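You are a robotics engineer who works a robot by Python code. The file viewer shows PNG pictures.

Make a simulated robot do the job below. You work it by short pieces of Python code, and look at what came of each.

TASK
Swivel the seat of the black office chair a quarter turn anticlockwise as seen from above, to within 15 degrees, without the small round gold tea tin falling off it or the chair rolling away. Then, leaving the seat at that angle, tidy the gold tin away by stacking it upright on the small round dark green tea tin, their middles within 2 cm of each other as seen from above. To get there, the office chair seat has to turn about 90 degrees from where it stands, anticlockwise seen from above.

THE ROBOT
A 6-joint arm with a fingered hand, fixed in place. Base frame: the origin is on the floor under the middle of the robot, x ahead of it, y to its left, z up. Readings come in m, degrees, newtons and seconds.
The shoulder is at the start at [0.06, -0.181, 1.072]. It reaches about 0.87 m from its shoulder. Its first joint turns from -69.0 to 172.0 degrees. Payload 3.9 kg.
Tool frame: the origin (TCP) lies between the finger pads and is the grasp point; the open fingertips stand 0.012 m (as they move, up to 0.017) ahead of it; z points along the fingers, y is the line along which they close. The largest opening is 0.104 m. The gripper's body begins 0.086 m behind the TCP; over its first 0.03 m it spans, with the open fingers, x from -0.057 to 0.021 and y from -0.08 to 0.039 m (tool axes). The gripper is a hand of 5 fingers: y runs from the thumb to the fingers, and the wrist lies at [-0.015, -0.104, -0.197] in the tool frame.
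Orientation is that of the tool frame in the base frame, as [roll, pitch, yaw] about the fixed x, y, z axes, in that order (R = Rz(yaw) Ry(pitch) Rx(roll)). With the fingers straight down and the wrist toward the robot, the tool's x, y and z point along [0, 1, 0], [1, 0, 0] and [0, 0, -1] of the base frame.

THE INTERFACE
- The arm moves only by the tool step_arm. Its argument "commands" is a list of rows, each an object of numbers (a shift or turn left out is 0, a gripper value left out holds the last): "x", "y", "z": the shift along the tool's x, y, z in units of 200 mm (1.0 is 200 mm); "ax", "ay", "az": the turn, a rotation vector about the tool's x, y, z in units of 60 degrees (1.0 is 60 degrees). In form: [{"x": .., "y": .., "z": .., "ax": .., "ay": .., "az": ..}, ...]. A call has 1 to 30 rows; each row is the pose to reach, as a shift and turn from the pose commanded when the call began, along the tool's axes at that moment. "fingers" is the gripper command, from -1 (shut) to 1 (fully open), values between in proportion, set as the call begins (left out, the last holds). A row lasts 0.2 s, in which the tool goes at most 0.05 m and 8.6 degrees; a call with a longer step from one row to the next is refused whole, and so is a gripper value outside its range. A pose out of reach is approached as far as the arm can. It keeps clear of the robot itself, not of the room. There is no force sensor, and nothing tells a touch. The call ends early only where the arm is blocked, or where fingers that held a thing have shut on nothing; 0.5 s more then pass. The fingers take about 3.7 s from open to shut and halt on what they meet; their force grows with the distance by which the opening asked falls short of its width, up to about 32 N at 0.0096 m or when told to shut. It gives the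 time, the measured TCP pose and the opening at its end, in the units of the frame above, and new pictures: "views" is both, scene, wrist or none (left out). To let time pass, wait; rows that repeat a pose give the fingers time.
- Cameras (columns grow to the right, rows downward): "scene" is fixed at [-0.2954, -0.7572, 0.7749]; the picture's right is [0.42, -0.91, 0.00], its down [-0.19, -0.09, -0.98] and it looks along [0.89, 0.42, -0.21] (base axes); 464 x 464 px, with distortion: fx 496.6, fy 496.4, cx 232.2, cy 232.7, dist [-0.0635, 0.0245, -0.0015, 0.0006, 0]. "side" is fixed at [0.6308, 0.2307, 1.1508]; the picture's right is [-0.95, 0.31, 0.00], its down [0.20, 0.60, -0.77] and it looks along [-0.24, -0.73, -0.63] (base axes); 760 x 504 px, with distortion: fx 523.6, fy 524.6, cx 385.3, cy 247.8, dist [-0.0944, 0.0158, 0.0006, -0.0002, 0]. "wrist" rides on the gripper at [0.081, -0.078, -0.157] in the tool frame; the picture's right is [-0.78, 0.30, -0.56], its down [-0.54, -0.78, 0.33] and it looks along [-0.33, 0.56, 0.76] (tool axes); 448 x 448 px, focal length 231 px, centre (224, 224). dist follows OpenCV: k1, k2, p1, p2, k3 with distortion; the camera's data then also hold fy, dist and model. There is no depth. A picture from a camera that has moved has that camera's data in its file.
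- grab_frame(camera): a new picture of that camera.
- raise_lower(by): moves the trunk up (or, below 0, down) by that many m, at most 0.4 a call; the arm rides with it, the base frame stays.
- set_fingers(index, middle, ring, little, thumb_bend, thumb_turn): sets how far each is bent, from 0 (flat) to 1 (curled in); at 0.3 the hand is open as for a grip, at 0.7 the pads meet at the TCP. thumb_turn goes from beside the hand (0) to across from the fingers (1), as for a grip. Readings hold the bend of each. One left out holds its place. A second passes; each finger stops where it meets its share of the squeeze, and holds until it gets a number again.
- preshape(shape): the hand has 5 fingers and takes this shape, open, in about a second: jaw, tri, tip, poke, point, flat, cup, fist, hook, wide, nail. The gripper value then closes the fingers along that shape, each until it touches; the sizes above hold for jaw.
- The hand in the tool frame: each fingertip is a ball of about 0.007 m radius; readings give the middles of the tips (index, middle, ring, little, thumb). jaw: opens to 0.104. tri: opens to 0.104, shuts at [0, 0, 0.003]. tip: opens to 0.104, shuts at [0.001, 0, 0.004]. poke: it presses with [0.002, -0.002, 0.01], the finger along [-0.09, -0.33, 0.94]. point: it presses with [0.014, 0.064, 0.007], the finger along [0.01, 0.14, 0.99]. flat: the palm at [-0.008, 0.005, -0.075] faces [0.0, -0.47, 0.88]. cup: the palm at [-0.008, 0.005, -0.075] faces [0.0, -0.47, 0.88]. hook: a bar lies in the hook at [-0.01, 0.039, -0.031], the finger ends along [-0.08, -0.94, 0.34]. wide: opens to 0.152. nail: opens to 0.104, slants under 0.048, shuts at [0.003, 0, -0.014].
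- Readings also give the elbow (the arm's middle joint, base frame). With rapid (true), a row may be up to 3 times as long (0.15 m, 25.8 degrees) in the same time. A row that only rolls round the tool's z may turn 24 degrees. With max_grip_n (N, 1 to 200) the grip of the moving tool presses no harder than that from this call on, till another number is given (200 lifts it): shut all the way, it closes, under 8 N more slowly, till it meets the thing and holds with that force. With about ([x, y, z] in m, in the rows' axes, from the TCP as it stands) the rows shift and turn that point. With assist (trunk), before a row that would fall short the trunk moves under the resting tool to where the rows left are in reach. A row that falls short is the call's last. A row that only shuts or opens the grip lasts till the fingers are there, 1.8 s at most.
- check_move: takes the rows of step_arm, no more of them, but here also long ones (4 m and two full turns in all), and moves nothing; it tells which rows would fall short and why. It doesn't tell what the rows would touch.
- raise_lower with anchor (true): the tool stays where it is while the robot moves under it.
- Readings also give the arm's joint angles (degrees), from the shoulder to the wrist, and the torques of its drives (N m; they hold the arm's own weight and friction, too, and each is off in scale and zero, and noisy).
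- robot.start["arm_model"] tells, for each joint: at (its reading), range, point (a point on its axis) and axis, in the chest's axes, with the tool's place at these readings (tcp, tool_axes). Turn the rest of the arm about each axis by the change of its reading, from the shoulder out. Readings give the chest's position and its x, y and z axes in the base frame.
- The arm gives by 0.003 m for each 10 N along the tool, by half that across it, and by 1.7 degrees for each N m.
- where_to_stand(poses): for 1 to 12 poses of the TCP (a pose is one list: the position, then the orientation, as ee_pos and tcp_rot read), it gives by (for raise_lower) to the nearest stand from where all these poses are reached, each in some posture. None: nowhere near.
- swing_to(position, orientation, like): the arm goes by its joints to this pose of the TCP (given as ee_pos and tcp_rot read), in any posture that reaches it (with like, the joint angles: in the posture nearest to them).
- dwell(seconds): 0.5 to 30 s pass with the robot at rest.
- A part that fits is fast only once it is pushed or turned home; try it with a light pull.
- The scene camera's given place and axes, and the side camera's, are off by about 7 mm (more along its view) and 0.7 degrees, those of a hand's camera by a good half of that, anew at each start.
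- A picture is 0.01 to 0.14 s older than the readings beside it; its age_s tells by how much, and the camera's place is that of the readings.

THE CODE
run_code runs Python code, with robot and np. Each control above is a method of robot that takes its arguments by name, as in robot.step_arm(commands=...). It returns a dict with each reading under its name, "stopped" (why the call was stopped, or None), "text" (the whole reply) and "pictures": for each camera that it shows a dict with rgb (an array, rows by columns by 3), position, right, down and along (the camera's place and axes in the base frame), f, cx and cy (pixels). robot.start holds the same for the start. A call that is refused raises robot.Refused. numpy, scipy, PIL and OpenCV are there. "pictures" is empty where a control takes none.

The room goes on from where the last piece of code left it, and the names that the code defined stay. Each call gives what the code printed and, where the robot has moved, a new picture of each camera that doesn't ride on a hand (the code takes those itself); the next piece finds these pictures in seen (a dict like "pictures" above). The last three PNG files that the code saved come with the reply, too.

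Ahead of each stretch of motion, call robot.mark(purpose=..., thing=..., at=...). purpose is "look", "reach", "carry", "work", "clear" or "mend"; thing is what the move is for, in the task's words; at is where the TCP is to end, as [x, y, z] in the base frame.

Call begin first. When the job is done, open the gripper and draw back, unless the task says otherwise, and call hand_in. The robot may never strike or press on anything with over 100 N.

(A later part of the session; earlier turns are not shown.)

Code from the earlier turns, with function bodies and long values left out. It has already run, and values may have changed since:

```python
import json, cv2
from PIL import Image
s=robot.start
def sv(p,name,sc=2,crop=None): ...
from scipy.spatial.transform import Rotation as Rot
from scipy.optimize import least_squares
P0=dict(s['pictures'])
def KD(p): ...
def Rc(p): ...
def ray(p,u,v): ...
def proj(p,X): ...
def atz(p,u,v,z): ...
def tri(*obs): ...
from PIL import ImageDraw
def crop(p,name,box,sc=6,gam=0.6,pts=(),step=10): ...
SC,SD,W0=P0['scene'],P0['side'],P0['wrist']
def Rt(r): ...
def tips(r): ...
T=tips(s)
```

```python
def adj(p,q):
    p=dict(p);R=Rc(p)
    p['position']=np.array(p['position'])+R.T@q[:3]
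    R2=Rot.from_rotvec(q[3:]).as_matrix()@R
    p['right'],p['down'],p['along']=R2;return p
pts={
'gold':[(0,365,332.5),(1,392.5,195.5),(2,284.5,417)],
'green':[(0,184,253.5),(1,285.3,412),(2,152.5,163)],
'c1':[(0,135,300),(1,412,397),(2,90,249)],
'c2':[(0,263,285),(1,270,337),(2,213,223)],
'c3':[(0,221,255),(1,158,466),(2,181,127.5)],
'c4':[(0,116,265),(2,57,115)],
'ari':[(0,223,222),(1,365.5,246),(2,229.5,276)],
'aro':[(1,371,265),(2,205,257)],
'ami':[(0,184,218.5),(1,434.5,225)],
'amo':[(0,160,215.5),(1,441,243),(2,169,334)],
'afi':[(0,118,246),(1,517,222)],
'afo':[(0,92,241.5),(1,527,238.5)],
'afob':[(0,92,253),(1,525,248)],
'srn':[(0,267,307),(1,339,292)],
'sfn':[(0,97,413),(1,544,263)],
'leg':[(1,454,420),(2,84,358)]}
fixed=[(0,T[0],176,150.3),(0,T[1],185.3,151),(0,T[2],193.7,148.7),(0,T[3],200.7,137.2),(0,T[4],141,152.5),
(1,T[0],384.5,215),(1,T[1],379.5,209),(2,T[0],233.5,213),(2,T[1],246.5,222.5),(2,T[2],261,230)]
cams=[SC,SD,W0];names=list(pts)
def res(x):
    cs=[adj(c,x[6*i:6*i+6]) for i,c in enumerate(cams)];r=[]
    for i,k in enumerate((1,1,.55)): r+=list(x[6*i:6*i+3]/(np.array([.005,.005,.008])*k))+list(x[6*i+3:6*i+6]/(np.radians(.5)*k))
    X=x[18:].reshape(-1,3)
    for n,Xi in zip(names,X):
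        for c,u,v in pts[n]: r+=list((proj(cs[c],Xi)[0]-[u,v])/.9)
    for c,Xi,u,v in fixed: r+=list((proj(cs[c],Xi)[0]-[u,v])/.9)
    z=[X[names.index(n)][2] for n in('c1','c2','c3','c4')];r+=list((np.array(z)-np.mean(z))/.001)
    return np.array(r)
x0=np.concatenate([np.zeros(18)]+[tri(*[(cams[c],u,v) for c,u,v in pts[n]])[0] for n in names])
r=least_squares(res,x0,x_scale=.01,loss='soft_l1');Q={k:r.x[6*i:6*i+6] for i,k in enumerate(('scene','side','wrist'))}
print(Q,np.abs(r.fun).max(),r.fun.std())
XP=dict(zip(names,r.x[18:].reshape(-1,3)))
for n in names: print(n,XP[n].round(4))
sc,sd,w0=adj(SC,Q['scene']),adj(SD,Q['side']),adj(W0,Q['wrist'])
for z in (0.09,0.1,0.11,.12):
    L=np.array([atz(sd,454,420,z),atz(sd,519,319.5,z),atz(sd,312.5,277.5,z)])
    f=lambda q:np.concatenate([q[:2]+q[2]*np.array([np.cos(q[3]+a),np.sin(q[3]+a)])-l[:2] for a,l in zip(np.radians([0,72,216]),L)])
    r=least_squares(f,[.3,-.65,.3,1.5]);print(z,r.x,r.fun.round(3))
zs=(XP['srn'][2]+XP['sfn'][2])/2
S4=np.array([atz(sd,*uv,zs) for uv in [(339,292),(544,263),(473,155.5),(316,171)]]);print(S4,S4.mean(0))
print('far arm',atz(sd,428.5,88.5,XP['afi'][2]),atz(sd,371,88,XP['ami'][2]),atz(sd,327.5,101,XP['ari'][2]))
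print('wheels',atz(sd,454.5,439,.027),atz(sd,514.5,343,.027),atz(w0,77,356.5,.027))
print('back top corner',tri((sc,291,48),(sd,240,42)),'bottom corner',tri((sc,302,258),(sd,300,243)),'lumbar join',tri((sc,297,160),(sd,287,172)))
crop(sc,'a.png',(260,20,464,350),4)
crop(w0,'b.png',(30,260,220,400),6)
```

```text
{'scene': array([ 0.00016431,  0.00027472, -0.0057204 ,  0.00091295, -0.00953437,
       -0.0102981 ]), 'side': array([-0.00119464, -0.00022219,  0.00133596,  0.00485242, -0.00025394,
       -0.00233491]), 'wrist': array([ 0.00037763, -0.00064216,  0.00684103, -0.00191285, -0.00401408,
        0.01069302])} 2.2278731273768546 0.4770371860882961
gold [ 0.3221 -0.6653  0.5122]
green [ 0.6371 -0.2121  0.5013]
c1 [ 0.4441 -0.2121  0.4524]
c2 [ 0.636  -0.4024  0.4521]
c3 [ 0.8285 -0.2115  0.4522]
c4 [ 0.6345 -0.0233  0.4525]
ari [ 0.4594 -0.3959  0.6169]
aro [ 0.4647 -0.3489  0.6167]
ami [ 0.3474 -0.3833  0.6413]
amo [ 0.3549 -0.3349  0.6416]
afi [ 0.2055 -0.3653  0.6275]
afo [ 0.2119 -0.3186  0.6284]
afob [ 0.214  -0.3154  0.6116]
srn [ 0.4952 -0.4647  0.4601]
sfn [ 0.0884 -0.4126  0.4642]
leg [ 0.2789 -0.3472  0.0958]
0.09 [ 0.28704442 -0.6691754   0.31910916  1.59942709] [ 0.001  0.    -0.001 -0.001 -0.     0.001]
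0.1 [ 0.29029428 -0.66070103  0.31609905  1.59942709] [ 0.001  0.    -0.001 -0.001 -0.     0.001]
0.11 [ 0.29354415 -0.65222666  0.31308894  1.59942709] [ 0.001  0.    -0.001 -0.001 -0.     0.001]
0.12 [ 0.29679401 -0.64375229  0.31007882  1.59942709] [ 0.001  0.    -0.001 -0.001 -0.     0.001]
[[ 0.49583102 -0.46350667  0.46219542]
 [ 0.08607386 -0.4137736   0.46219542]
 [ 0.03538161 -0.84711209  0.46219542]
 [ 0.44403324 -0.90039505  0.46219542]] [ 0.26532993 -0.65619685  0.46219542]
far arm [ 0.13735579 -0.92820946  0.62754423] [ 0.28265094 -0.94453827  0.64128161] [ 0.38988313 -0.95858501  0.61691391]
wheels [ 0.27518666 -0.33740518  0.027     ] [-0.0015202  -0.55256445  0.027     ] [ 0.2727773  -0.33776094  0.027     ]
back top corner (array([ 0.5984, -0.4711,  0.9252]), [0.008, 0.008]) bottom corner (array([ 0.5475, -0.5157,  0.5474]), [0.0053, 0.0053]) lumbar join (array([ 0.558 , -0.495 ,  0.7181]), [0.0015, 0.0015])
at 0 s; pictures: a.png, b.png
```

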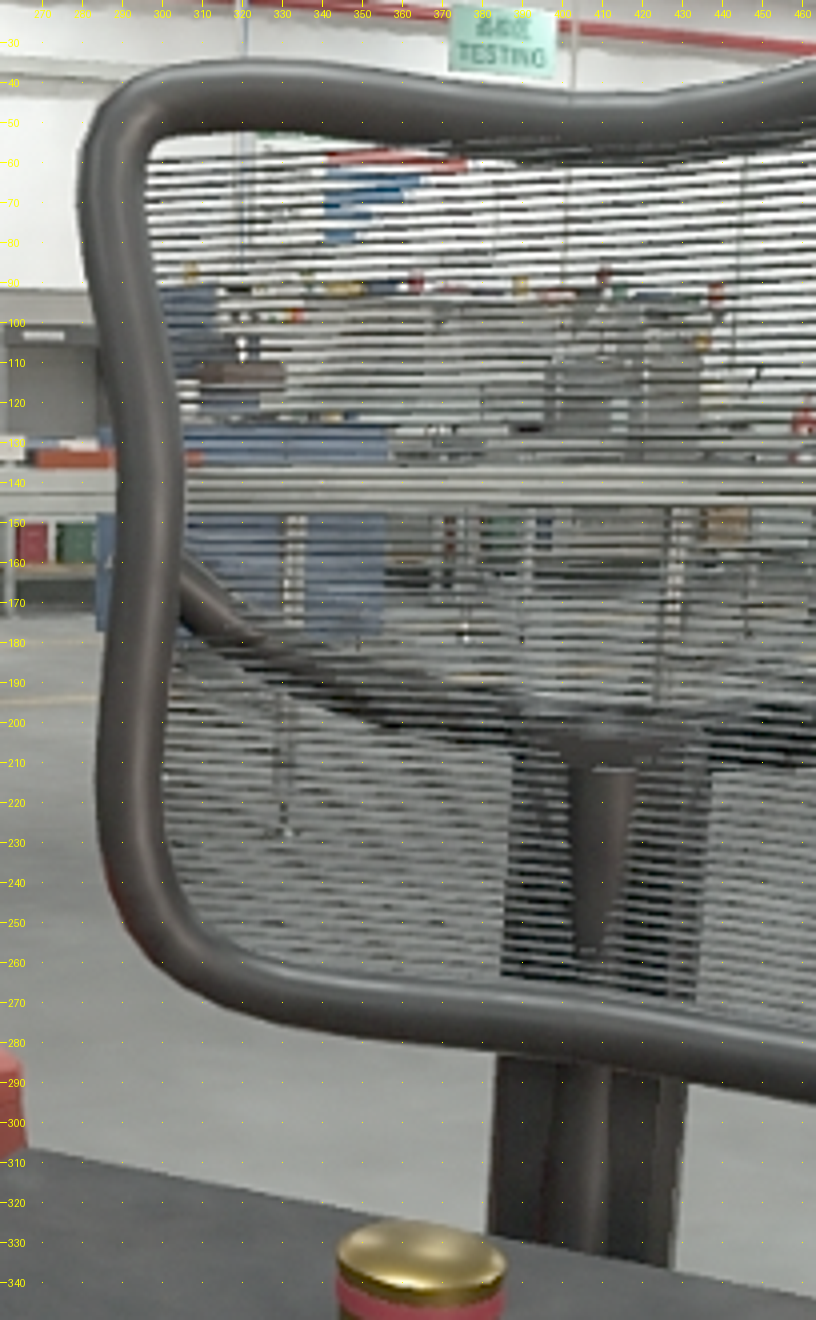

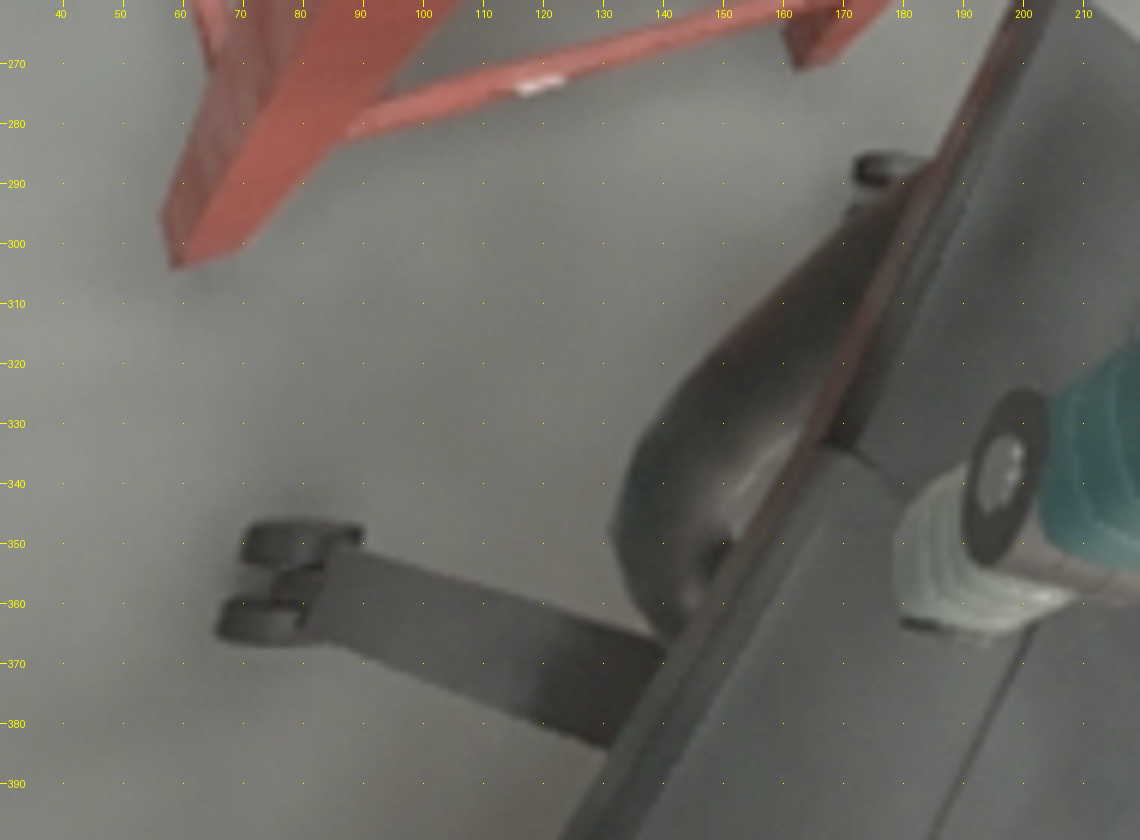

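```python
AM=s['arm_model'];q0=np.array(AM['at']);AP=np.array(AM['point']);AA=np.array(AM['axis']);RG=np.array(AM['range'])
act=[0,1,3,4,5,6]
def chest(r): return np.array(r['chest position']),np.array(r['chest axes']).T
CH0=chest(s)
def rod(a,t):
    a=a/np.linalg.norm(a);K=np.array([[0,-a[2],a[1]],[a[2],0,-a[0]],[-a[1],a[0],0]]);return np.eye(3)+np.sin(t)*K+(1-np.cos(t))*K@K
def fk(q,ch=None):
    cp,cR=ch or CH0;R=cR.copy();t=cp.copy();P=[]
    for i in range(7):
        P.append(R@AP[i]+t)
        if i==2: continue
        Ri=rod(AA[i],np.radians(q[i]-q0[i]));t=t+R@(AP[i]-Ri@AP[i]);R=R@Ri
    return R@np.array(AM['tcp'])+t,R@np.array(AM['tool_axes']).T,np.array(P)
def ik(p,R,qi,ch=None):
    def f(x):
        q=np.zeros(7);q[act]=x;a,b,_=fk(q,ch)
        return np.concatenate([(a-p),.3*Rot.from_matrix(b@R.T).as_rotvec()])
    r=least_squares(f,np.clip(np.array(qi)[act],RG[act,0]+.01,RG[act,1]-.01),bounds=(RG[act,0],RG[act,1]),x_scale=30,max_nfev=60)
    q=np.zeros(7);q[act]=r.x;return q,np.linalg.norm(r.fun)
print(fk(q0))
C=np.array([.289,-.661,0]);A0=-7.
def Rz(a): return Rot.from_euler('z',a,degrees=True).as_matrix()
def c2w(X,th=0): return np.array(X)@Rz(A0+th).T+C
def w2c(X,th=0): return (np.array(X)-C)@Rz(A0+th)
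for n in names: print(n,w2c(XP[n]).round(3))
# backrest near-side tube: scene pixels against the side picture's centre line
sidecurve=np.array([(232,0),(227,15),(227,27),(240,43),(252,60),(262,90),(272,125),(283,165),(293,200),(301,230),(297,247),(288,243),(281,220),(275,195)],float)
dense=np.concatenate([np.linspace(a,b,30) for a,b in zip(sidecurve[:-1],sidecurve[1:])])
for uv in [(340,44),(320,43),(300,46),(289,58),(287,75),(292,100),(296,125),(296,160),(292,200),(292,230),(303,257),(330,270),(370,275)]:
    best=min((tri((sc,*uv),(sd,*d))[1][0],i) for i,d in enumerate(dense))
    X=tri((sc,*uv),(sd,*dense[best[1]]))[0];print(uv,best[0],w2c(X).round(3))
P=fk(q0)[2]
crop(sd,'a.png',(360,0,760,230),3,pts=proj(sd,np.concatenate([np.linspace(a,b,8) for a,b in zip(P[1:-1],P[2:])])),step=20)
crop(sc,'b.png',(0,0,260,200),4,pts=proj(sc,np.concatenate([np.linspace(a,b,8) for a,b in zip(P[4:-1],P[5:])])),step=20)
```

```text
(array([ 0.3997746 , -0.31113423,  0.74546772]), array([[-2.07060000e-04,  9.99978700e-01, -3.13580000e-04],
       [ 1.00002001e+00,  3.37720000e-04, -2.22886000e-03],
       [-2.26672000e-03, -3.12530000e-04, -9.99998650e-01]]), array([[ 0.06053089, -0.11197726,  1.07187586],
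       [ 0.060471  , -0.18167801,  1.07184734],
       [ 0.03984081, -0.26802545,  1.02737698],
       [ 0.01871803, -0.46942463,  0.91097846],
       [ 0.10733661, -0.421083  ,  0.90008983],
       [ 0.29539711, -0.32572295,  0.94272588],
       [ 0.32850062, -0.3258692 ,  0.89878146]]))
gold [ 0.033 -0.     0.512]
green [0.291 0.488 0.501]
c1 [0.099 0.464 0.452]
c2 [0.313 0.299 0.452]
c3 [0.481 0.512 0.452]
c4 [0.265 0.675 0.453]
ari [0.137 0.284 0.617]
aro [0.136 0.331 0.617]
ami [0.024 0.283 0.641]
amo [0.026 0.332 0.642]
afi [-0.119  0.283  0.628]
afo [-0.118  0.33   0.628]
afob [-0.117  0.334  0.612]
srn [0.181 0.22  0.46 ]
sfn [-0.229  0.222  0.464]
leg [-0.048  0.31   0.096]
(340, 44) 0.0001 [0.298 0.141 0.919]
(320, 43) 0.0002 [0.291 0.176 0.923]
(300, 46) 0.0001 [0.281 0.21  0.919]
(289, 58) 0.0001 [0.27  0.226 0.898]
(287, 75) 0.0003 [0.265 0.227 0.868]
(292, 100) 0.0001 [0.261 0.214 0.824]
(296, 125) 0.0005 [0.256 0.204 0.781]
(296, 160) 0.0004 [0.25  0.2   0.719]
(292, 200) 0.0002 [0.267 0.214 0.644]
(292, 230) 0.0001 [0.261 0.211 0.588]
(303, 257) 0.0024 [0.246 0.179 0.545]
(330, 270) 0.0001 [0.261 0.133 0.521]
(370, 275) 0.0003 [0.241 0.054 0.528]
at 0 s; pictures: a.png, b.png
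```

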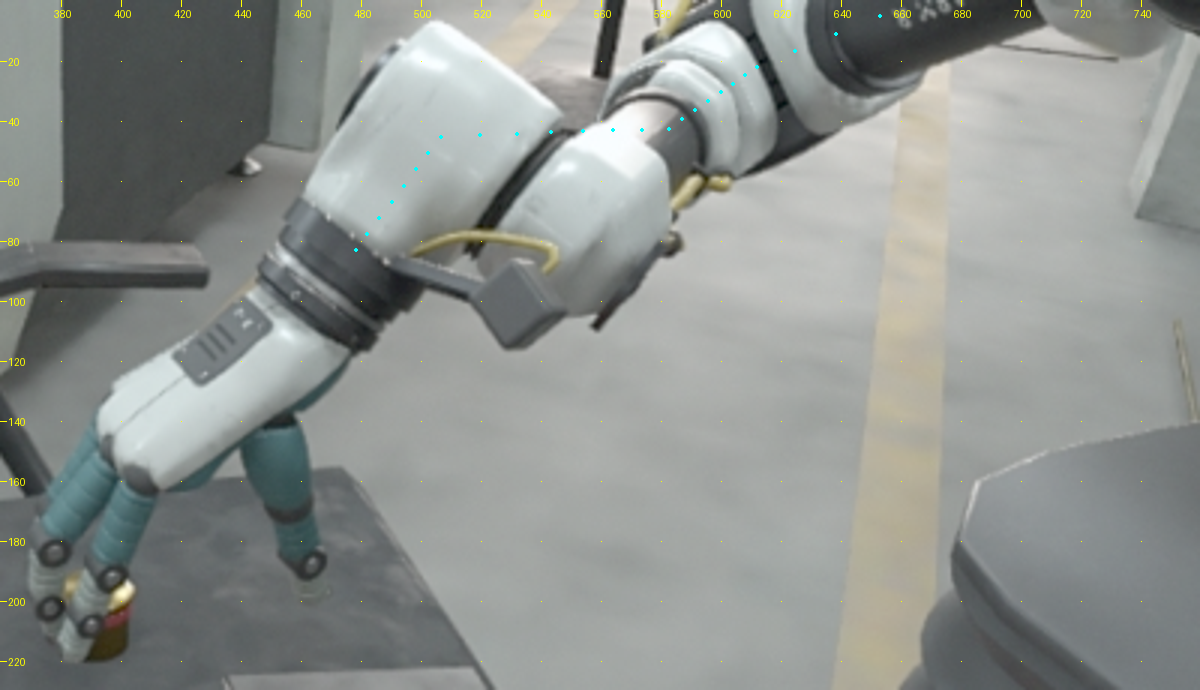

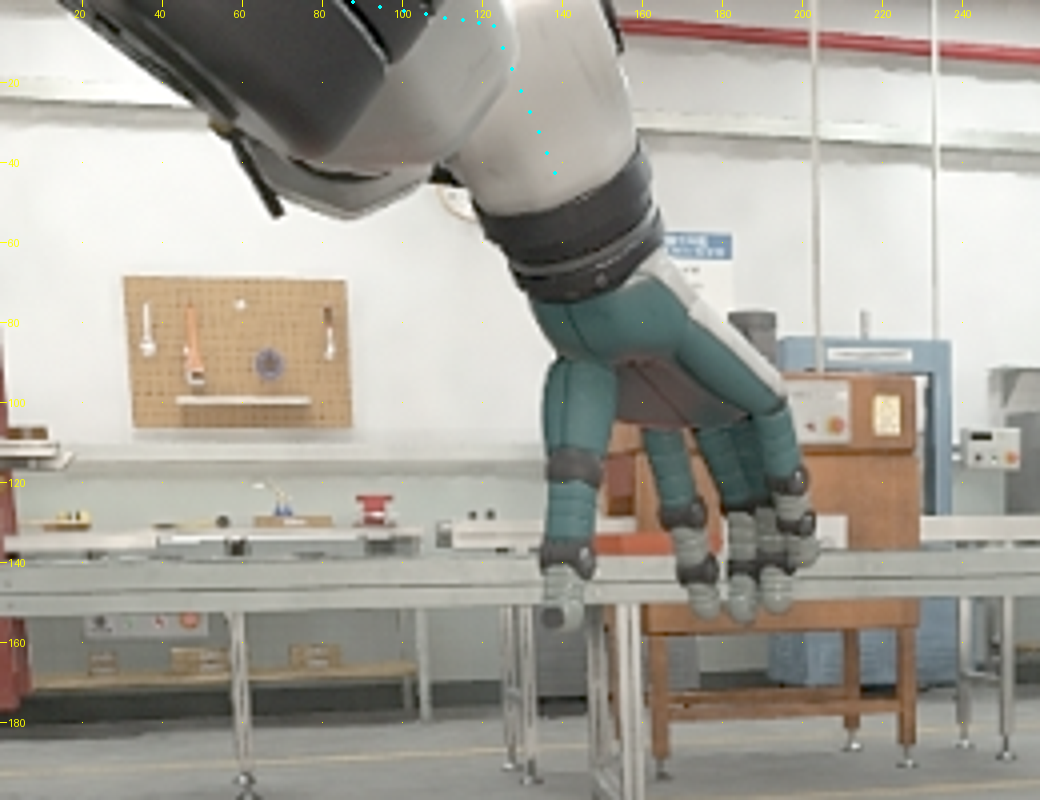

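```python
def poly(L,ds=.012):
    L=np.array(L,float);return np.concatenate([np.linspace(a,b,max(2,int(np.linalg.norm(b-a)/ds)+1)) for a,b in zip(L[:-1],L[1:])])
half=[(.30,0,.9),(.298,.141,.919),(.291,.176,.923),(.281,.21,.919),(.27,.226,.898),(.265,.227,.868),(.261,.214,.824),(.256,.204,.781),(.25,.2,.719),(.247,.205,.644),(.245,.203,.588),(.246,.179,.545),(.25,.133,.525),(.25,0,.525)]
ob=[];
for sg in(1,-1):
    m=np.array([1,sg,1])
    ob+=[(*p,.018,0) for p in poly(np.array(half)*m)]
    ob+=[(*p,.015,0) for p in poly(np.array([(.25,.2,.719),(.3,.17,.69),(.32,0,.65),(.31,0,.4)])*m)]
    for n in(.293,.322): ob+=[(*p,.011,1) for p in poly(np.array([(-.11,n,.619),(.025,n,.631),(.128,n,.609)])*m)]
    ob+=[(*p,.016,1) for p in poly(np.array([(.09,.307,.61),(.05,.32,.5),(.02,.31,.42)])*m)]
for h in half[2:12]: ob+=[(*p,.01,0) for p in poly([h,(h[0],-h[1],h[2])],.03)]
OB=np.array(ob)
def spheres(q,ch=None):
    p,R,P=fk(q,ch);S=[]
    def cap(a,b,r,k,n=8): S.extend([(*x,r,k) for x in np.linspace(a,b,n)])
    cap(P[1],P[3],.06,0,14);cap(P[3],P[4],.06,1,4);cap(P[4],P[5],.055,2,8)
    cp,cR=ch or CH0;Rr=cR.copy()
    for i in(0,1,3,4):Rr=Rr@rod(AA[i],np.radians(q[i]-q0[i]))
    a6=Rr@AA[5]
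    cap(P[5]+.02*a6,P[5]-.06*a6,.055,3,3);cap(P[4],P[5]-.06*a6,.045,3,6);cap(P[5],P[6],.05,3,3)
    cap(P[6],p+R@[-.015,.0,-.095],.042,4,4)
    S.append((*(p+R@[.081,-.078,-.157]),.03,5))
    return np.array(S)
def clear(q,th,ch=None):
    S=spheres(q,ch);O=c2w(OB[:,:3],th)
    D=np.linalg.norm(S[:,None,:3]-O[None],axis=2)-S[:,3,None]-OB[None,:,3]
    i,j=np.unravel_index(D.argmin(),D.shape);return round(D[i,j],3),int(S[i,4]),int(OB[j,4])
def Rtool(ydir,pitch=0,roll=0):
    # fingers down, tool y toward heading ydir; pitch>0 leans the fingers toward +y (wrist goes lower), roll about tool y
    B=Rz(ydir)@np.array([[0,1,0],[1,0,0],[0,0,-1.]])
    return B@Rot.from_euler('x',-pitch,degrees=True).as_matrix()@Rot.from_euler('y',roll,degrees=True).as_matrix()
for b in(-.07,0.0,.07):
  for pitch in(-20,0,15):
    print('b',b,'pitch',pitch);q=q0.copy()
    for th in (0,15,30,45,60,75,90):
        q,e=ik(c2w([b,.307,.625],th),Rtool(-97+th,pitch),q)
        print('  ',th,q.round(0),round(e,4),clear(q,th),fk(q)[2][3].round(2))
```

```text
b -0.07 pitch -20
   0 [ -21.   34.    0.  134.   13. -104.  117.] 0.0 (np.float64(0.042), 4, 1) [-0.06 -0.37  0.82]
   15 [-56.  64.   0. 140.  10. -76. 138.] 0.0168 (np.float64(0.031), 4, 1) [-0.06 -0.48  0.99]
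   30 [-66.  57.   0. 134.  -6. -66. 125.] 0.0569 (np.float64(0.008), 4, 1) [-0.11 -0.46  1.  ]
   45 [-66.  53.   0. 121. -11. -52. 111.] 0.1071 (np.float64(-0.04), 4, 1) [-0.13 -0.45  1.  ]
   60 [-66.  62.   0.  74.   1.  15.  98.] 0.1293 (np.float64(-0.001), 4, 1) [-0.08 -0.47  1.01]
   75 [-66.  63.   0.  53.   5.  41.  82.] 0.0866 (np.float64(0.007), 4, 1) [-0.08 -0.48  1.01]
   90 [-66.  67.   0.  43.   5.  50.  71.] 0.0305 (np.float64(0.027), 4, 1) [-0.06 -0.49  1.01]
b -0.07 pitch 0
   0 [ -12.    4.    0.  124.  -34. -104.   91.] 0.0 (np.float64(0.046), 4, 1) [-0.04 -0.2   0.76]
   15 [-38.  15.   0. 135. -27. -88.  95.] 0.0 (np.float64(0.046), 4, 1) [-0.16 -0.27  0.84]
   30 [-66.  40.   0. 133. -30. -69. 121.] 0.0145 (np.float64(0.038), 4, 1) [-0.18 -0.4   0.99]
   45 [-66.  39.   0. 117. -41. -54. 121.] 0.0829 (np.float64(-0.013), 4, 1) [-0.18 -0.39  0.99]
   60 [-66.  51.   0.  82. -84. -33. 172.] 0.1219 (np.float64(-0.047), 4, 1) [-0.13 -0.44  1.  ]
   75 [-66.  57.   0.  73. -92. -32. 172.] 0.1448 (np.float64(-0.04), 4, 1) [-0.11 -0.46  1.  ]
   90 [ -66.   62.    0.   65. -101.  -32.  172.] 0.1756 (np.float64(-0.042), 4, 1) [-0.08 -0.48  1.01]
b -0.07 pitch 15
   0 [-12.  -6.   0. 115. -58. -95.  91.] 0.0 (np.float64(0.043), 4, 1) [-0.04 -0.15  0.76]
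   15 [-36.  -0.   0. 126. -53. -77.  93.] 0.0 (np.float64(0.043), 4, 1) [-0.16 -0.18  0.82]
   30 [-62.  24.   0. 126. -52. -64. 119.] 0.0 (np.float64(0.043), 4, 1) [-0.22 -0.32  0.96]
   45 [-66.  34.   0. 108. -66. -55. 140.] 0.0614 (np.float64(-0.004), 4, 1) [-0.2  -0.37  0.98]
   60 [-66.  44.   0.  83. -92. -50. 172.] 0.0965 (np.float64(-0.041), 4, 1) [-0.16 -0.41  0.99]
   75 [-66.  51.   0.  73. -98. -49. 172.] 0.1337 (np.float64(-0.039), 4, 1) [-0.14 -0.44  1.  ]
   90 [ -66.   57.    0.   65. -105.  -49.  172.] 0.1777 (np.float64(-0.039), 4, 1) [-0.11 -0.46  1.  ]
b 0.0 pitch -20
   0 [  -4.   26.    0.  123.    9. -110.  106.] 0.0 (np.float64(0.036), 4, 1) [ 0.01 -0.33  0.78]
   15 [-31.  47.   0. 136.  18. -91. 115.] 0.0 (np.float64(0.036), 4, 1) [-0.07 -0.42  0.88]
   30 [-59.  65.   0. 137.   4. -70. 127.] 0.0299 (np.float64(0.017), 4, 1) [-0.06 -0.48  1.  ]
   45 [-66.  57.   0. 130.  -9. -60. 113.] 0.071 (np.float64(-0.011), 4, 1) [-0.11 -0.46  1.  ]
   60 [-66.  56.   0. 113. -12. -40. 102.] 0.1174 (np.float64(-0.033), 4, 1) [-0.11 -0.46  1.  ]
   75 [-66.  63.   0.  68.   4.  27.  82.] 0.1194 (np.float64(-0.017), 4, 1) [-0.08 -0.48  1.01]
   90 [-66.  65.   0.  50.   4.  47.  70.] 0.0741 (np.float64(-0.006), 4, 1) [-0.07 -0.48  1.01]
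b 0.0 pitch 0
   0 [   1.    5.    0.  114.  -33. -106.   89.] 0.0 (np.float64(0.04), 4, 1) [ 0.03 -0.21  0.74]
   15 [-21.   9.   0. 129. -30. -94.  84.] 0.0 (np.float64(0.04), 4, 1) [-0.09 -0.23  0.78]
   30 [-50.  29.   0. 136. -24. -75. 100.] 0.0 (np.float64(0.04), 4, 1) [-0.18 -0.34  0.91]
   45 [-66.  41.   0. 128. -36. -59. 115.] 0.0414 (np.float64(0.014), 4, 1) [-0.18 -0.4   0.99]
   60 [-66.  45.   0. 106. -54. -41. 130.] 0.1041 (np.float64(-0.041), 4, 1) [-0.16 -0.42  0.99]
   75 [-66.  55.   0.  80. -95. -32. 172.] 0.1303 (np.float64(-0.042), 4, 1) [-0.12 -0.45  1.  ]
   90 [ -66.   60.    0.   71. -105.  -33.  172.] 0.1584 (np.float64(-0.043), 4, 1) [-0.1  -0.47  1.01]
b 0.0 pitch 15
   0 [  1.  -3.   0. 106. -56. -98.  90.] 0.0 (np.float64(0.037), 4, 1) [ 0.03 -0.16  0.74]
   15 [-22.  -3.   0. 121. -54. -82.  85.] 0.0 (np.float64(0.037), 4, 1) [-0.09 -0.16  0.78]
   30 [-47.  11.   0. 128. -50. -65.  97.] 0.0 (np.float64(0.037), 4, 1) [-0.2  -0.24  0.87]
   45 [-66.  33.   0. 120. -60. -56. 127.] 0.0225 (np.float64(0.022), 4, 1) [-0.2  -0.36  0.98]
   60 [-66.  42.   0.  94. -88. -49. 162.] 0.0816 (np.float64(-0.037), 4, 1) [-0.17 -0.4   0.99]
   75 [ -66.   48.    0.   79. -102.  -49.  172.] 0.1125 (np.float64(-0.044), 4, 1) [-0.15 -0.43  0.99]
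   90 [ -66.   54.    0.   70. -110.  -50.  172.] 0.1545 (np.float64(-0.037), 4, 1) [-0.12 -0.45  1.  ]
b 0.07 pitch -20
   0 [  10.   21.    0.  110.    4. -111.   98.] 0.0 (np.float64(0.037), 4, 1) [ 0.09 -0.3   0.76]
   15 [  -8.   27.    0.  126.    9. -105.   94.] 0.0 (np.float64(0.037), 4, 1) [-0.01 -0.33  0.78]
   30 [-40.  55.   0. 138.  16. -81. 110.] 0.0 (np.float64(0.037), 4, 1) [-0.07 -0.45  0.93]
   45 [-63.  65.   0. 136.  -3. -64. 116.] 0.0362 (np.float64(0.02), 4, 1) [-0.07 -0.48  1.01]
   60 [-66.  55.   0. 129. -11. -54.  98.] 0.0812 (np.float64(-0.002), 4, 1) [-0.12 -0.45  1.  ]
   75 [-66.  58.   0. 104. -15. -24.  92.] 0.1257 (np.float64(-0.023), 4, 1) [-0.11 -0.46  1.  ]
   90 [-66.  63.   0.  62.   2.  37.  69.] 0.111 (np.float64(-0.028), 4, 1) [-0.08 -0.48  1.01]
b 0.07 pitch 0
   0 [  13.    6.    0.  102.  -32. -106.   88.] 0.0 (np.float64(0.041), 4, 1) [ 0.1  -0.21  0.74]
   15 [ -6.   4.   0. 120. -33. -97.  78.] 0.0 (np.float64(0.041), 4, 1) [-0.01 -0.21  0.75]
   30 [-30.  12.   0. 133. -27. -82.  77.] 0.0 (np.float64(0.041), 4, 1) [-0.13 -0.25  0.81]
   45 [-64.  45.   0. 134. -30. -62. 111.] 0.0 (np.float64(0.041), 4, 1) [-0.16 -0.41  0.98]
   60 [-66.  40.   0. 122. -43. -48. 109.] 0.067 (np.float64(0.012), 4, 1) [-0.18 -0.4   0.99]
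   75 [-66.  53.   0.  87. -97. -32. 172.] 0.1184 (np.float64(-0.043), 4, 1) [-0.12 -0.45  1.  ]
   90 [ -66.   57.    0.   77. -108.  -33.  172.] 0.1443 (np.float64(-0.038), 4, 1) [-0.11 -0.46  1.  ]
b 0.07 pitch 15
   0 [ 13.  -1.   0.  94. -54. -99.  90.] 0.0 (np.float64(0.038), 4, 1) [ 0.1  -0.17  0.74]
   15 [ -8.  -5.   0. 113. -56. -84.  81.] 0.0 (np.float64(0.038), 4, 1) [-0.02 -0.15  0.75]
   30 [-32.  -1.   0. 125. -52. -67.  81.] 0.0 (np.float64(0.038), 4, 1) [-0.14 -0.18  0.81]
   45 [-58.  23.   0. 126. -55. -54. 108.] 0.0 (np.float64(0.038), 4, 1) [-0.21 -0.31  0.94]
   60 [-66.  36.   0. 111. -74. -48. 136.] 0.0539 (np.float64(0.006), 4, 1) [-0.19 -0.38  0.98]
   75 [ -66.   46.    0.   86. -105.  -48.  172.] 0.0949 (np.float64(-0.035), 4, 1) [-0.16 -0.42  0.99]
   90 [ -66.   50.    0.   75. -114.  -50.  172.] 0.1342 (np.float64(-0.031), 4, 1) [-0.14 -0.44  1.  ]
at 0 s; pictures: none, as the robot has not moved
```

```python
for th in (90,84):
  g=c2w([.033,0,.49],th);print('th',th,g)
  for yd in(-45,-20,0,20,40,60):
    for pitch in(-15,0,15,30):
        q,e=ik(g,Rtool(yd,pitch),[-20,50,0,70,30,-20,30])
        print(yd,pitch,q.round(0),round(e,4),clear(q,th),fk(q)[2][3].round(2))
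```

```text
th 90 [ 0.29302169 -0.62824598  0.49      ]
-45 -15 [ -5.  50.   0.  68.  44. -41.  34.] 0.0 (np.float64(-0.015), 0, 0) [ 0.03 -0.43  0.86]
-45 0 [-15.  47.   0.  71.  13. -24.  63.] 0.0 (np.float64(0.015), 0, 0) [-0.01 -0.42  0.85]
-45 15 [-18.  45.   0.  58. -67. -12. 141.] 0.0 (np.float64(0.023), 0, 0) [-0.03 -0.42  0.85]
-45 30 [-18.  46.   0.  76. 123.  32. -53.] 0.0 (np.float64(0.02), 5, 0) [-0.03 -0.42  0.86]
-20 -15 [ -4.  52.   0.  64.  63. -39.  -4.] 0.0 (np.float64(-0.019), 0, 0) [ 0.04 -0.44  0.87]
-20 0 [-16.  53.   0.  70.  62. -16.   2.] 0.0 (np.float64(0.012), 0, 0) [-0.   -0.45  0.88]
-20 15 [-17.  44.   0.  60.  15.  11.  41.] 0.0 (np.float64(0.021), 0, 0) [-0.02 -0.41  0.85]
-20 30 [-13.  39.   0.  53.  31.  28.  21.] 0.0 (np.float64(0.011), 2, 1) [-0.02 -0.39  0.83]
0 -15 [  1.  53.   0.  58.  77. -44. -37.] 0.0 (np.float64(-0.03), 0, 0) [ 0.06 -0.45  0.87]
0 0 [ -7.  57.   0.  59. 109. -30. -60.] 0.0 (np.float64(-0.003), 0, 0) [ 0.03 -0.46  0.89]
0 15 [  -4.   55.    0.   42.  149.  -39. -102.] 0.0 (np.float64(-0.013), 0, 0) [ 0.04 -0.45  0.88]
0 30 [  9.  40.   0.   9. -14.  64.  43.] 0.0139 (np.float64(-0.054), 0, 0) [ 0.08 -0.39  0.82]
20 -15 [ 10.  52.   0.  49.  83. -54. -66.] 0.0 (np.float64(-0.047), 0, 0) [ 0.09 -0.44  0.87]
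20 0 [ 12.  54.   0.  36. 109. -55. -92.] 0.0 (np.float64(-0.043), 0, 0) [ 0.09 -0.45  0.88]
20 15 [ 16.  46.   0.   3. -45.  69.  48.] 0.0256 (np.float64(-0.077), 0, 0) [ 0.11 -0.42  0.85]
20 30 [ 11.  43.   0.   5. -29.  76.  42.] 0.0528 (np.float64(-0.066), 0, 0) [ 0.09 -0.41  0.83]
40 -15 [ 22.  50.   0.  36.  80. -65. -93.] 0.0 (np.float64(-0.064), 0, 0) [ 0.13 -0.44  0.87]
40 0 [  26.   52.    0.   22.   98.  -70. -111.] 0.0181 (np.float64(-0.054), 0, 0) [ 0.14 -0.44  0.88]
40 15 [ 19.  49.   0.   2. -58.  79.  40.] 0.0564 (np.float64(-0.065), 0, 0) [ 0.12 -0.43  0.86]
40 30 [ 15.  47.   0.   3. -46.  86.  37.] 0.0892 (np.float64(-0.073), 0, 0) [ 0.1  -0.42  0.85]
60 -15 [  34.   48.    0.   22.   71.  -73. -118.] 0.0053 (np.float64(-0.06), 0, 0) [ 0.17 -0.43  0.88]
60 0 [-66.  93.   0.  73.  16.  39.  23.] 0.122 (np.float64(0.067), 0, 0) [ 0.09 -0.51  1.05]
60 15 [-66.  90.   0.  72.  20.  50.  18.] 0.1518 (np.float64(0.068), 0, 0) [ 0.07 -0.51  1.04]
60 30 [ 19.  50.   0.   2. -64.  94.  29.] 0.1204 (np.float64(-0.062), 0, 0) [ 0.12 -0.44  0.87]
th 84 [ 0.29642338 -0.62884579  0.49      ]
-45 -15 [ -4.  50.   0.  67.  44. -41.  34.] 0.0 (np.float64(0.015), 0, 0) [ 0.03 -0.43  0.86]
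-45 0 [-14.  46.   0.  71.  14. -24.  62.] 0.0 (np.float64(0.042), 0, 0) [-0.01 -0.42  0.85]
-45 15 [-17.  45.   0.  58. -66. -12. 140.] 0.0 (np.float64(0.031), 3, 1) [-0.02 -0.42  0.85]
-45 30 [-18.  46.   0.  76. 123.  31. -54.] 0.0 (np.float64(0.026), 5, 0) [-0.02 -0.42  0.86]
-20 -15 [ -2.  52.   0.  63.  63. -40.  -5.] 0.0 (np.float64(0.011), 0, 0) [ 0.04 -0.44  0.87]
-20 0 [-15.  53.   0.  70.  62. -17.   1.] 0.0 (np.float64(0.041), 0, 0) [ 0.   -0.44  0.88]
-20 15 [-16.  44.   0.  59.  12.  11.  44.] 0.0 (np.float64(0.035), 3, 1) [-0.02 -0.41  0.85]
-20 30 [-13.  39.   0.  53.  30.  28.  22.] 0.0 (np.float64(0.002), 2, 1) [-0.01 -0.39  0.82]
0 -15 [  3.  53.   0.  57.  76. -45. -37.] 0.0 (np.float64(0.0), 0, 0) [ 0.06 -0.44  0.87]
0 0 [ -6.  57.   0.  58. 108. -31. -60.] 0.0 (np.float64(0.024), 0, 0) [ 0.03 -0.46  0.89]
0 15 [  -3.   55.    0.   42.  148.  -39. -101.] 0.0 (np.float64(0.016), 0, 0) [ 0.04 -0.45  0.88]
0 30 [  9.  40.   0.   8. -15.  64.  43.] 0.0145 (np.float64(-0.028), 0, 0) [ 0.08 -0.39  0.82]
20 -15 [ 11.  52.   0.  48.  82. -55. -66.] 0.0 (np.float64(-0.018), 0, 0) [ 0.09 -0.44  0.87]
20 0 [ 14.  54.   0.  34. 108. -56. -92.] 0.0 (np.float64(-0.018), 0, 0) [ 0.1  -0.45  0.88]
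20 15 [ 16.  46.   0.   3. -45.  69.  48.] 0.0264 (np.float64(-0.043), 0, 0) [ 0.11 -0.42  0.85]
20 30 [ 11.  43.   0.   5. -30.  76.  42.] 0.0534 (np.float64(-0.033), 0, 0) [ 0.09 -0.41  0.83]
40 -15 [ 24.  50.   0.  33.  78. -66. -94.] 0.0 (np.float64(-0.043), 0, 0) [ 0.14 -0.43  0.87]
40 0 [  26.   52.    0.   22.   97.  -70. -111.] 0.0191 (np.float64(-0.034), 0, 0) [ 0.14 -0.44  0.88]
40 15 [ 19.  49.   0.   2. -59.  78.  40.] 0.0573 (np.float64(-0.041), 0, 0) [ 0.12 -0.43  0.86]
40 30 [ 15.  47.   0.   3. -46.  86.  37.] 0.0899 (np.float64(-0.038), 0, 0) [ 0.11 -0.42  0.85]
60 -15 [  34.   48.    0.   22.   70.  -73. -117.] 0.0067 (np.float64(-0.055), 0, 0) [ 0.18 -0.43  0.88]
60 0 [-66.  94.   0.  73.  16.  39.  23.] 0.1231 (np.float64(0.081), 0, 0) [ 0.09 -0.51  1.05]
60 15 [-66.  91.   0.  72.  21.  49.  18.] 0.1528 (np.float64(0.083), 0, 0) [ 0.07 -0.51  1.04]
60 30 [ 20.  50.   0.   2. -64.  94.  30.] 0.1213 (np.float64(-0.038), 0, 0) [ 0.12 -0.44  0.87]
at 0 s; pictures: none, as the robot has not moved
```

```python
import time
def fkJ(q,ch=None):
    cp,cR=ch or CH0;R=cR.copy();t=cp.copy();P=[];A=[]
    for i in act:
        P.append(R@AP[i]+t);A.append(R@AA[i])
        Ri=rod(AA[i],np.radians(q[i]-q0[i]));t=t+R@(AP[i]-Ri@AP[i]);R=R@Ri
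    p=R@TCP0+t;A=np.array(A)
    return p,R@TA0,np.vstack([np.cross(A,p-np.array(P)).T,.3*A.T])
TCP0=np.array(AM['tcp']);TA0=np.array(AM['tool_axes']).T
def ik(p,R,qi,ch=None,n=30):
    q=np.array(qi,float)
    for k in range(n):
        a,b,J=fkJ(q,ch);e=np.concatenate([p-a,.3*Rot.from_matrix(R@b.T).as_rotvec()]);en=np.linalg.norm(e)
        if en<1e-4:break
        d=np.degrees(J.T@np.linalg.solve(J@J.T+(1e-5+.05*en**2)*np.eye(6),e));d*=min(1,25/np.abs(d).max())
        q[act]=np.clip(q[act]+d,RG[act,0],RG[act,1])
    return q,en
def chH(dz,pitch=11.03): return (CH0[0]+[0,0,dz],Rot.from_euler('y',pitch,degrees=True).as_matrix())
def margin(q): return np.minimum(q[act]-RG[act,0],RG[act,1]-q[act]).min()
t=time.time();out=[]
for dz in(0,.08,.16):
 ch=chH(dz)
 for yd,qi in((-97,[-12,4,0,124,-34,-100,91]),(83,[0,70,0,100,70,-70,-50])):
  for b in(-.07,0,.07):
   for pitch in(-25,-10,0,15):
    for roll in(-30,-15,0,15,30):
        q=np.array(qi,float);qs=[];ok=True
        for th in range(0,91,10):
            q,e=ik(c2w([b,.307,.625],th),Rtool(yd+th,pitch,roll),q,ch);qs.append(q)
            if e>1e-3: ok=False;break
        if ok:
            cl=min(clear(q,th,ch) for q,th in zip(qs[::3],range(0,91,30)))
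            out.append((dz,yd,b,pitch,roll,round(min(map(margin,qs))),float(cl[0]),cl[1:],round(np.abs(np.diff(qs,axis=0)).max()),qs[0].round().astype(int).tolist(),qs[-1].round().astype(int).tolist()))
print(time.time()-t,len(out))
for o in out:
    if o[5]>5 and o[6]>.02:print(o)
```

```text
3.7763679027557373 26
(0.16, -97, -0.07, -25, -15, 12, 0.039, (4, 1), 75, [-6, 17, 0, 96, 6, -93, 92], [-38, 57, 0, 56, 109, -17, -62])
(0.16, -97, 0, -25, -30, 14, 0.027, (4, 1), 45, [18, 13, 0, 69, -1, -101, 77], [-50, 49, 0, 64, -63, -6, 98])
(0.16, -97, 0, -25, -15, 12, 0.033, (4, 1), 37, [7, 15, 0, 84, 4, -94, 88], [-51, 52, 0, 75, 37, -7, 10])
(0.16, -97, 0, -25, 0, 10, 0.034, (4, 1), 56, [-2, 17, 0, 93, 5, -82, 100], [-44, 60, 0, 63, 124, -24, -61])
(0.16, -97, 0, -10, -30, 8, 0.03, (4, 1), 46, [19, 7, 0, 65, -20, -100, 83], [-51, 51, 0, 59, -120, -19, 164])
(0.16, -97, 0.07, -25, -30, 13, 0.041, (4, 1), 20, [34, 12, 0, 46, -4, -94, 75], [-53, 41, 0, 82, -32, -21, 59])
(0.16, -97, 0.07, -25, -15, 10, 0.041, (4, 1), 15, [21, 14, 0, 67, 2, -91, 85], [-56, 47, 0, 83, -3, -10, 47])
(0.16, -97, 0.07, -25, 0, 9, 0.036, (4, 1), 48, [11, 15, 0, 80, 4, -82, 96], [-56, 58, 0, 85, 75, -9, -11])
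(0.16, -97, 0.07, -25, 15, 11, 0.024, (4, 1), 68, [2, 15, 0, 87, 0, -68, 108], [-44, 60, 0, 65, 134, -33, -61])
(0.16, -97, 0.07, -10, -30, 11, 0.044, (4, 1), 39, [35, 6, 0, 42, -21, -93, 84], [-55, 45, 0, 71, -94, -22, 131])
(0.16, -97, 0.07, 0, -30, 13, 0.047, (4, 1), 30, [37, 4, 0, 35, -31, -92, 92], [-53, 43, 0, 66, -112, -31, 151])
(0.16, 83, 0, -25, 15, 11, 0.025, (4, 1), 16, [13, 19, 0, 80, 33, -93, -79], [-50, 52, 0, 82, 43, -38, -161])
(0.16, 83, 0, -10, 30, 7, 0.021, (4, 1), 17, [29, 22, 0, 50, 47, -101, -87], [-35, 42, 0, 79, 23, -68, -155])
(0.16, 83, 0.07, -25, 15, 13, 0.039, (4, 1), 16, [28, 17, 0, 60, 29, -91, -85], [-53, 47, 0, 94, 30, -45, -149])
at 0 s; pictures: none, as the robot has not moved
```

```python
topn=np.array([0,.07,.141,.176]);topb=np.array([.30,.30,.298,.291]);topz=np.array([.9,.908,.919,.923])
out=[]
for dz in(0,.08,.16,.24):
 ch=chH(dz)
 for n in(.15,.08,0,-.08,-.15):
   for pitch in(-20,0,20,40,60):
    for roll in(-15,0,15):
        q=np.array([60,60,0,80,60,-70,0],float);qs=[];ok=True
        g=[np.interp(abs(n),topn,topb),n,np.interp(abs(n),topn,topz)]
        for th in range(0,91,10):
            q,e=ik(c2w(g,th),Rtool(-7+th,pitch,roll),q,ch);qs.append(q)
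            if e>1e-3: ok=False;break
        if ok:
            cl=min(clear(q,th,ch) for q,th in zip(qs[::3],range(0,91,30)))
            out.append((dz,n,pitch,roll,round(min(map(margin,qs))),float(cl[0]),cl[1:],round(np.abs(np.diff(qs,axis=0)).max()),qs[0].round().astype(int).tolist(),qs[-1].round().astype(int).tolist()))
print(len(out))
for o in out:
    if o[4]>8 and o[5]>.02 and o[7]<25:print(o)
def eul(R): return Rot.from_matrix(R).as_euler('xyz',degrees=True).tolist()
for b,pi,ro in((.07,-25,-15),(.07,-15,-15),(0,-10,-15),(-.07,0,0)):
  print(robot.where_to_stand(poses=[list(c2w([b,.307,.62],th))+eul(Rtool(-97+th,pi,ro)) for th in range(0,91,15)]))
```

```text
11
(0.16, 0.08, 60, 0, 11, 0.022, (4, 0), 10, [26, 41, 0, 44, 0, 35, 40], [-22, 59, 0, 73, -22, 104, 50])
(0.24, 0.15, 60, -15, 13, 0.031, (4, 0), 19, [17, 32, 0, 69, 54, 21, -29], [-34, 51, 0, 70, -20, 102, 28])
(0.24, 0.08, 60, -15, 11, 0.023, (4, 0), 13, [32, 32, 0, 34, 16, 37, 8], [-17, 46, 0, 60, -28, 104, 38])
{'stopped': None, 'text': 'by: None', 'by': None, 'pictures': {}}
{'stopped': None, 'text': 'by: None', 'by': None, 'pictures': {}}
{'stopped': None, 'text': 'by: 0.2', 'by': 0.2, 'pictures': {}}
{'stopped': None, 'text': 'by: None', 'by': None, 'pictures': {}}
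at 0 s; pictures: scene, side
```

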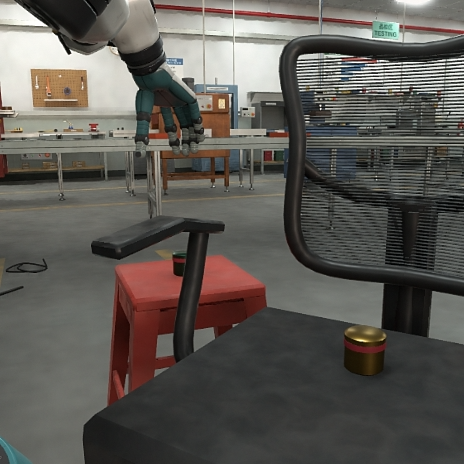

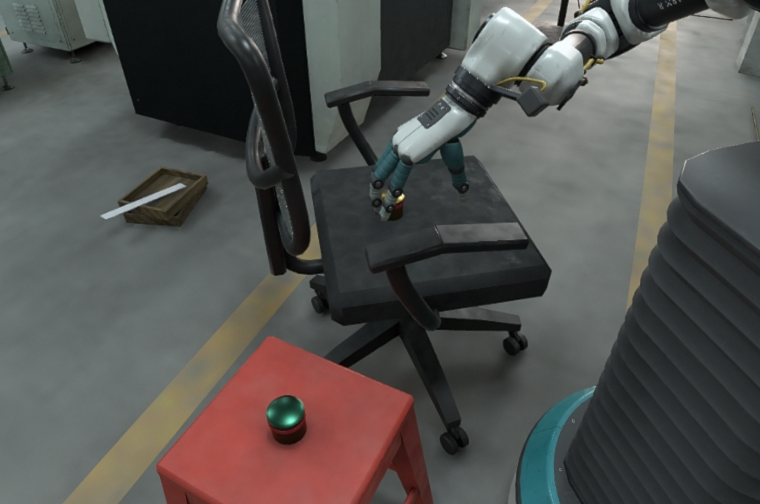

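```python
def armz(b): return np.interp(b,[-.119,.025,.137],[.628,.641,.617])-.01
for cp in(11,5,0):
 for dz in(.16,.19,.22,.25):
  ch=chH(dz,cp);out=[]
  for b,roll in((-.07,5),(-.03,0),(-.03,-10),(.03,-5),(.03,-12),(.07,-12.5),(.07,-22),(.1,-12.5),(.1,-22)):
   for pitch in(-20,-10,0,10):
        q=np.array([10,10,0,70,-20,-90,91],float);qs=[];ok=True
        for th in range(0,91,10):
            q,e=ik(c2w([b,.307,armz(b)],th),Rtool(-97+th,pitch,roll),q,ch);qs.append(q)
            if e>1e-3: ok=False;break
        if ok:
            out.append((b,pitch,roll,round(min(map(margin,qs))),round(np.abs(np.diff(qs,axis=0)).max()),qs[0].round().astype(int).tolist(),qs[-1].round().astype(int).tolist()))
  print(cp,dz,len(out))
  for o in out:
    if o[3]>3 and o[4]<36:print('   ',o)
for b,pi,ro in((.07,-10,-12),(.07,0,-12),(.07,0,-22),(.03,0,-12),(.03,-10,-12),(.03,-20,-12),(-.03,-10,0),(-.03,0,-10)):
  print(b,pi,ro,[robot.where_to_stand(poses=[list(c2w([b,.307,armz(b)],th))+eul(Rtool(-97+th,pi,ro)) for th in ths])['by'] for ths in (range(0,91,15),(60,),(75,),(90,))])
```

```text
11 0.16 8
    (-0.03, -20, 0, 9, 30, [-7, 14, 0, 97, -3, -81, 102], [-28, 48, 0, 24, -33, 45, 73])
    (-0.03, -20, -10, 10, 22, [-1, 14, 0, 92, -2, -90, 94], [-42, 48, 0, 46, -22, 24, 65])
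    (0.1, -20, -22, 12, 31, [35, 10, 0, 43, -8, -87, 82], [-54, 42, 0, 79, -52, -12, 87])
    (0.1, 0, -22, 8, 32, [38, 4, 0, 32, -32, -85, 98], [-54, 43, 0, 68, -121, -27, 164])
11 0.19 10
    (0.03, -20, -12, 17, 19, [13, 12, 0, 73, -5, -86, 90], [-45, 44, 0, 60, -20, 10, 61])
    (0.07, -20, -12.5, 18, 21, [22, 11, 0, 60, -6, -82, 89], [-48, 41, 0, 75, 9, -4, 29])
    (0.1, -20, -12.5, 18, 19, [30, 10, 0, 47, -7, -78, 89], [-48, 38, 0, 76, -4, -5, 40])
11 0.22 5
    (0.1, -20, -12.5, 25, 24, [35, 9, 0, 32, -9, -68, 90], [-41, 34, 0, 72, 15, -7, 15])
11 0.25 3
5 0.16 8
    (-0.03, -20, 0, 4, 32, [-13, 14, 0, 96, -3, -81, 102], [-32, 47, 0, 21, -35, 46, 72])
    (-0.03, -20, -10, 5, 22, [-7, 13, 0, 91, -3, -90, 94], [-46, 48, 0, 44, -23, 25, 66])
    (0.03, -20, -5, 4, 17, [1, 13, 0, 85, -3, -87, 95], [-57, 49, 0, 61, -18, 17, 68])
    (0.1, -20, -22, 7, 32, [30, 10, 0, 42, -9, -86, 83], [-59, 41, 0, 77, -52, -11, 87])
    (0.1, 0, -22, 7, 33, [33, 4, 0, 30, -32, -84, 98], [-59, 43, 0, 67, -122, -27, 164])
5 0.19 8
    (0.03, -20, -12, 12, 21, [7, 11, 0, 72, -5, -85, 90], [-50, 43, 0, 58, -22, 11, 62])
    (0.07, -20, -12.5, 13, 24, [16, 11, 0, 58, -6, -81, 89], [-53, 40, 0, 74, 13, -4, 25])
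    (0.1, -20, -12.5, 13, 19, [24, 10, 0, 46, -7, -77, 89], [-53, 37, 0, 76, -1, -6, 35])
5 0.22 5
    (0.1, -20, -12.5, 20, 26, [30, 9, 0, 29, -9, -66, 91], [-46, 33, 0, 71, 17, -7, 13])
5 0.25 3
0 0.16 7
0 0.19 7
    (0.07, -20, -12.5, 9, 26, [12, 10, 0, 57, -6, -81, 89], [-57, 40, 0, 74, 16, -5, 21])
    (0.1, -20, -12.5, 9, 20, [20, 10, 0, 44, -8, -76, 89], [-57, 36, 0, 76, 2, -6, 32])
0 0.22 5
    (0.1, -20, -12.5, 16, 27, [26, 9, 0, 26, -10, -64, 91], [-50, 33, 0, 71, 19, -7, 10])
0 0.25 3
0.07 -10 -12 [None, 0.1, 0.2, None]
0.07 0 -12 [None, 0.1, 0.2, 0.2]
0.07 0 -22 [None, 0.1, 0.2, 0.2]
0.03 0 -12 [0.2, 0.1, 0.2, 0.2]
0.03 -10 -12 [0.2, 0.1, 0.2, 0.2]
0.03 -20 -12 [0.2, 0.1, 0.2, 0.2]
-0.03 -10 0 [None, 0.2, 0.2, 0.1]
-0.03 0 -10 [None, 0.2, 0.2, 0.1]
at 0 s; pictures: scene, side
```

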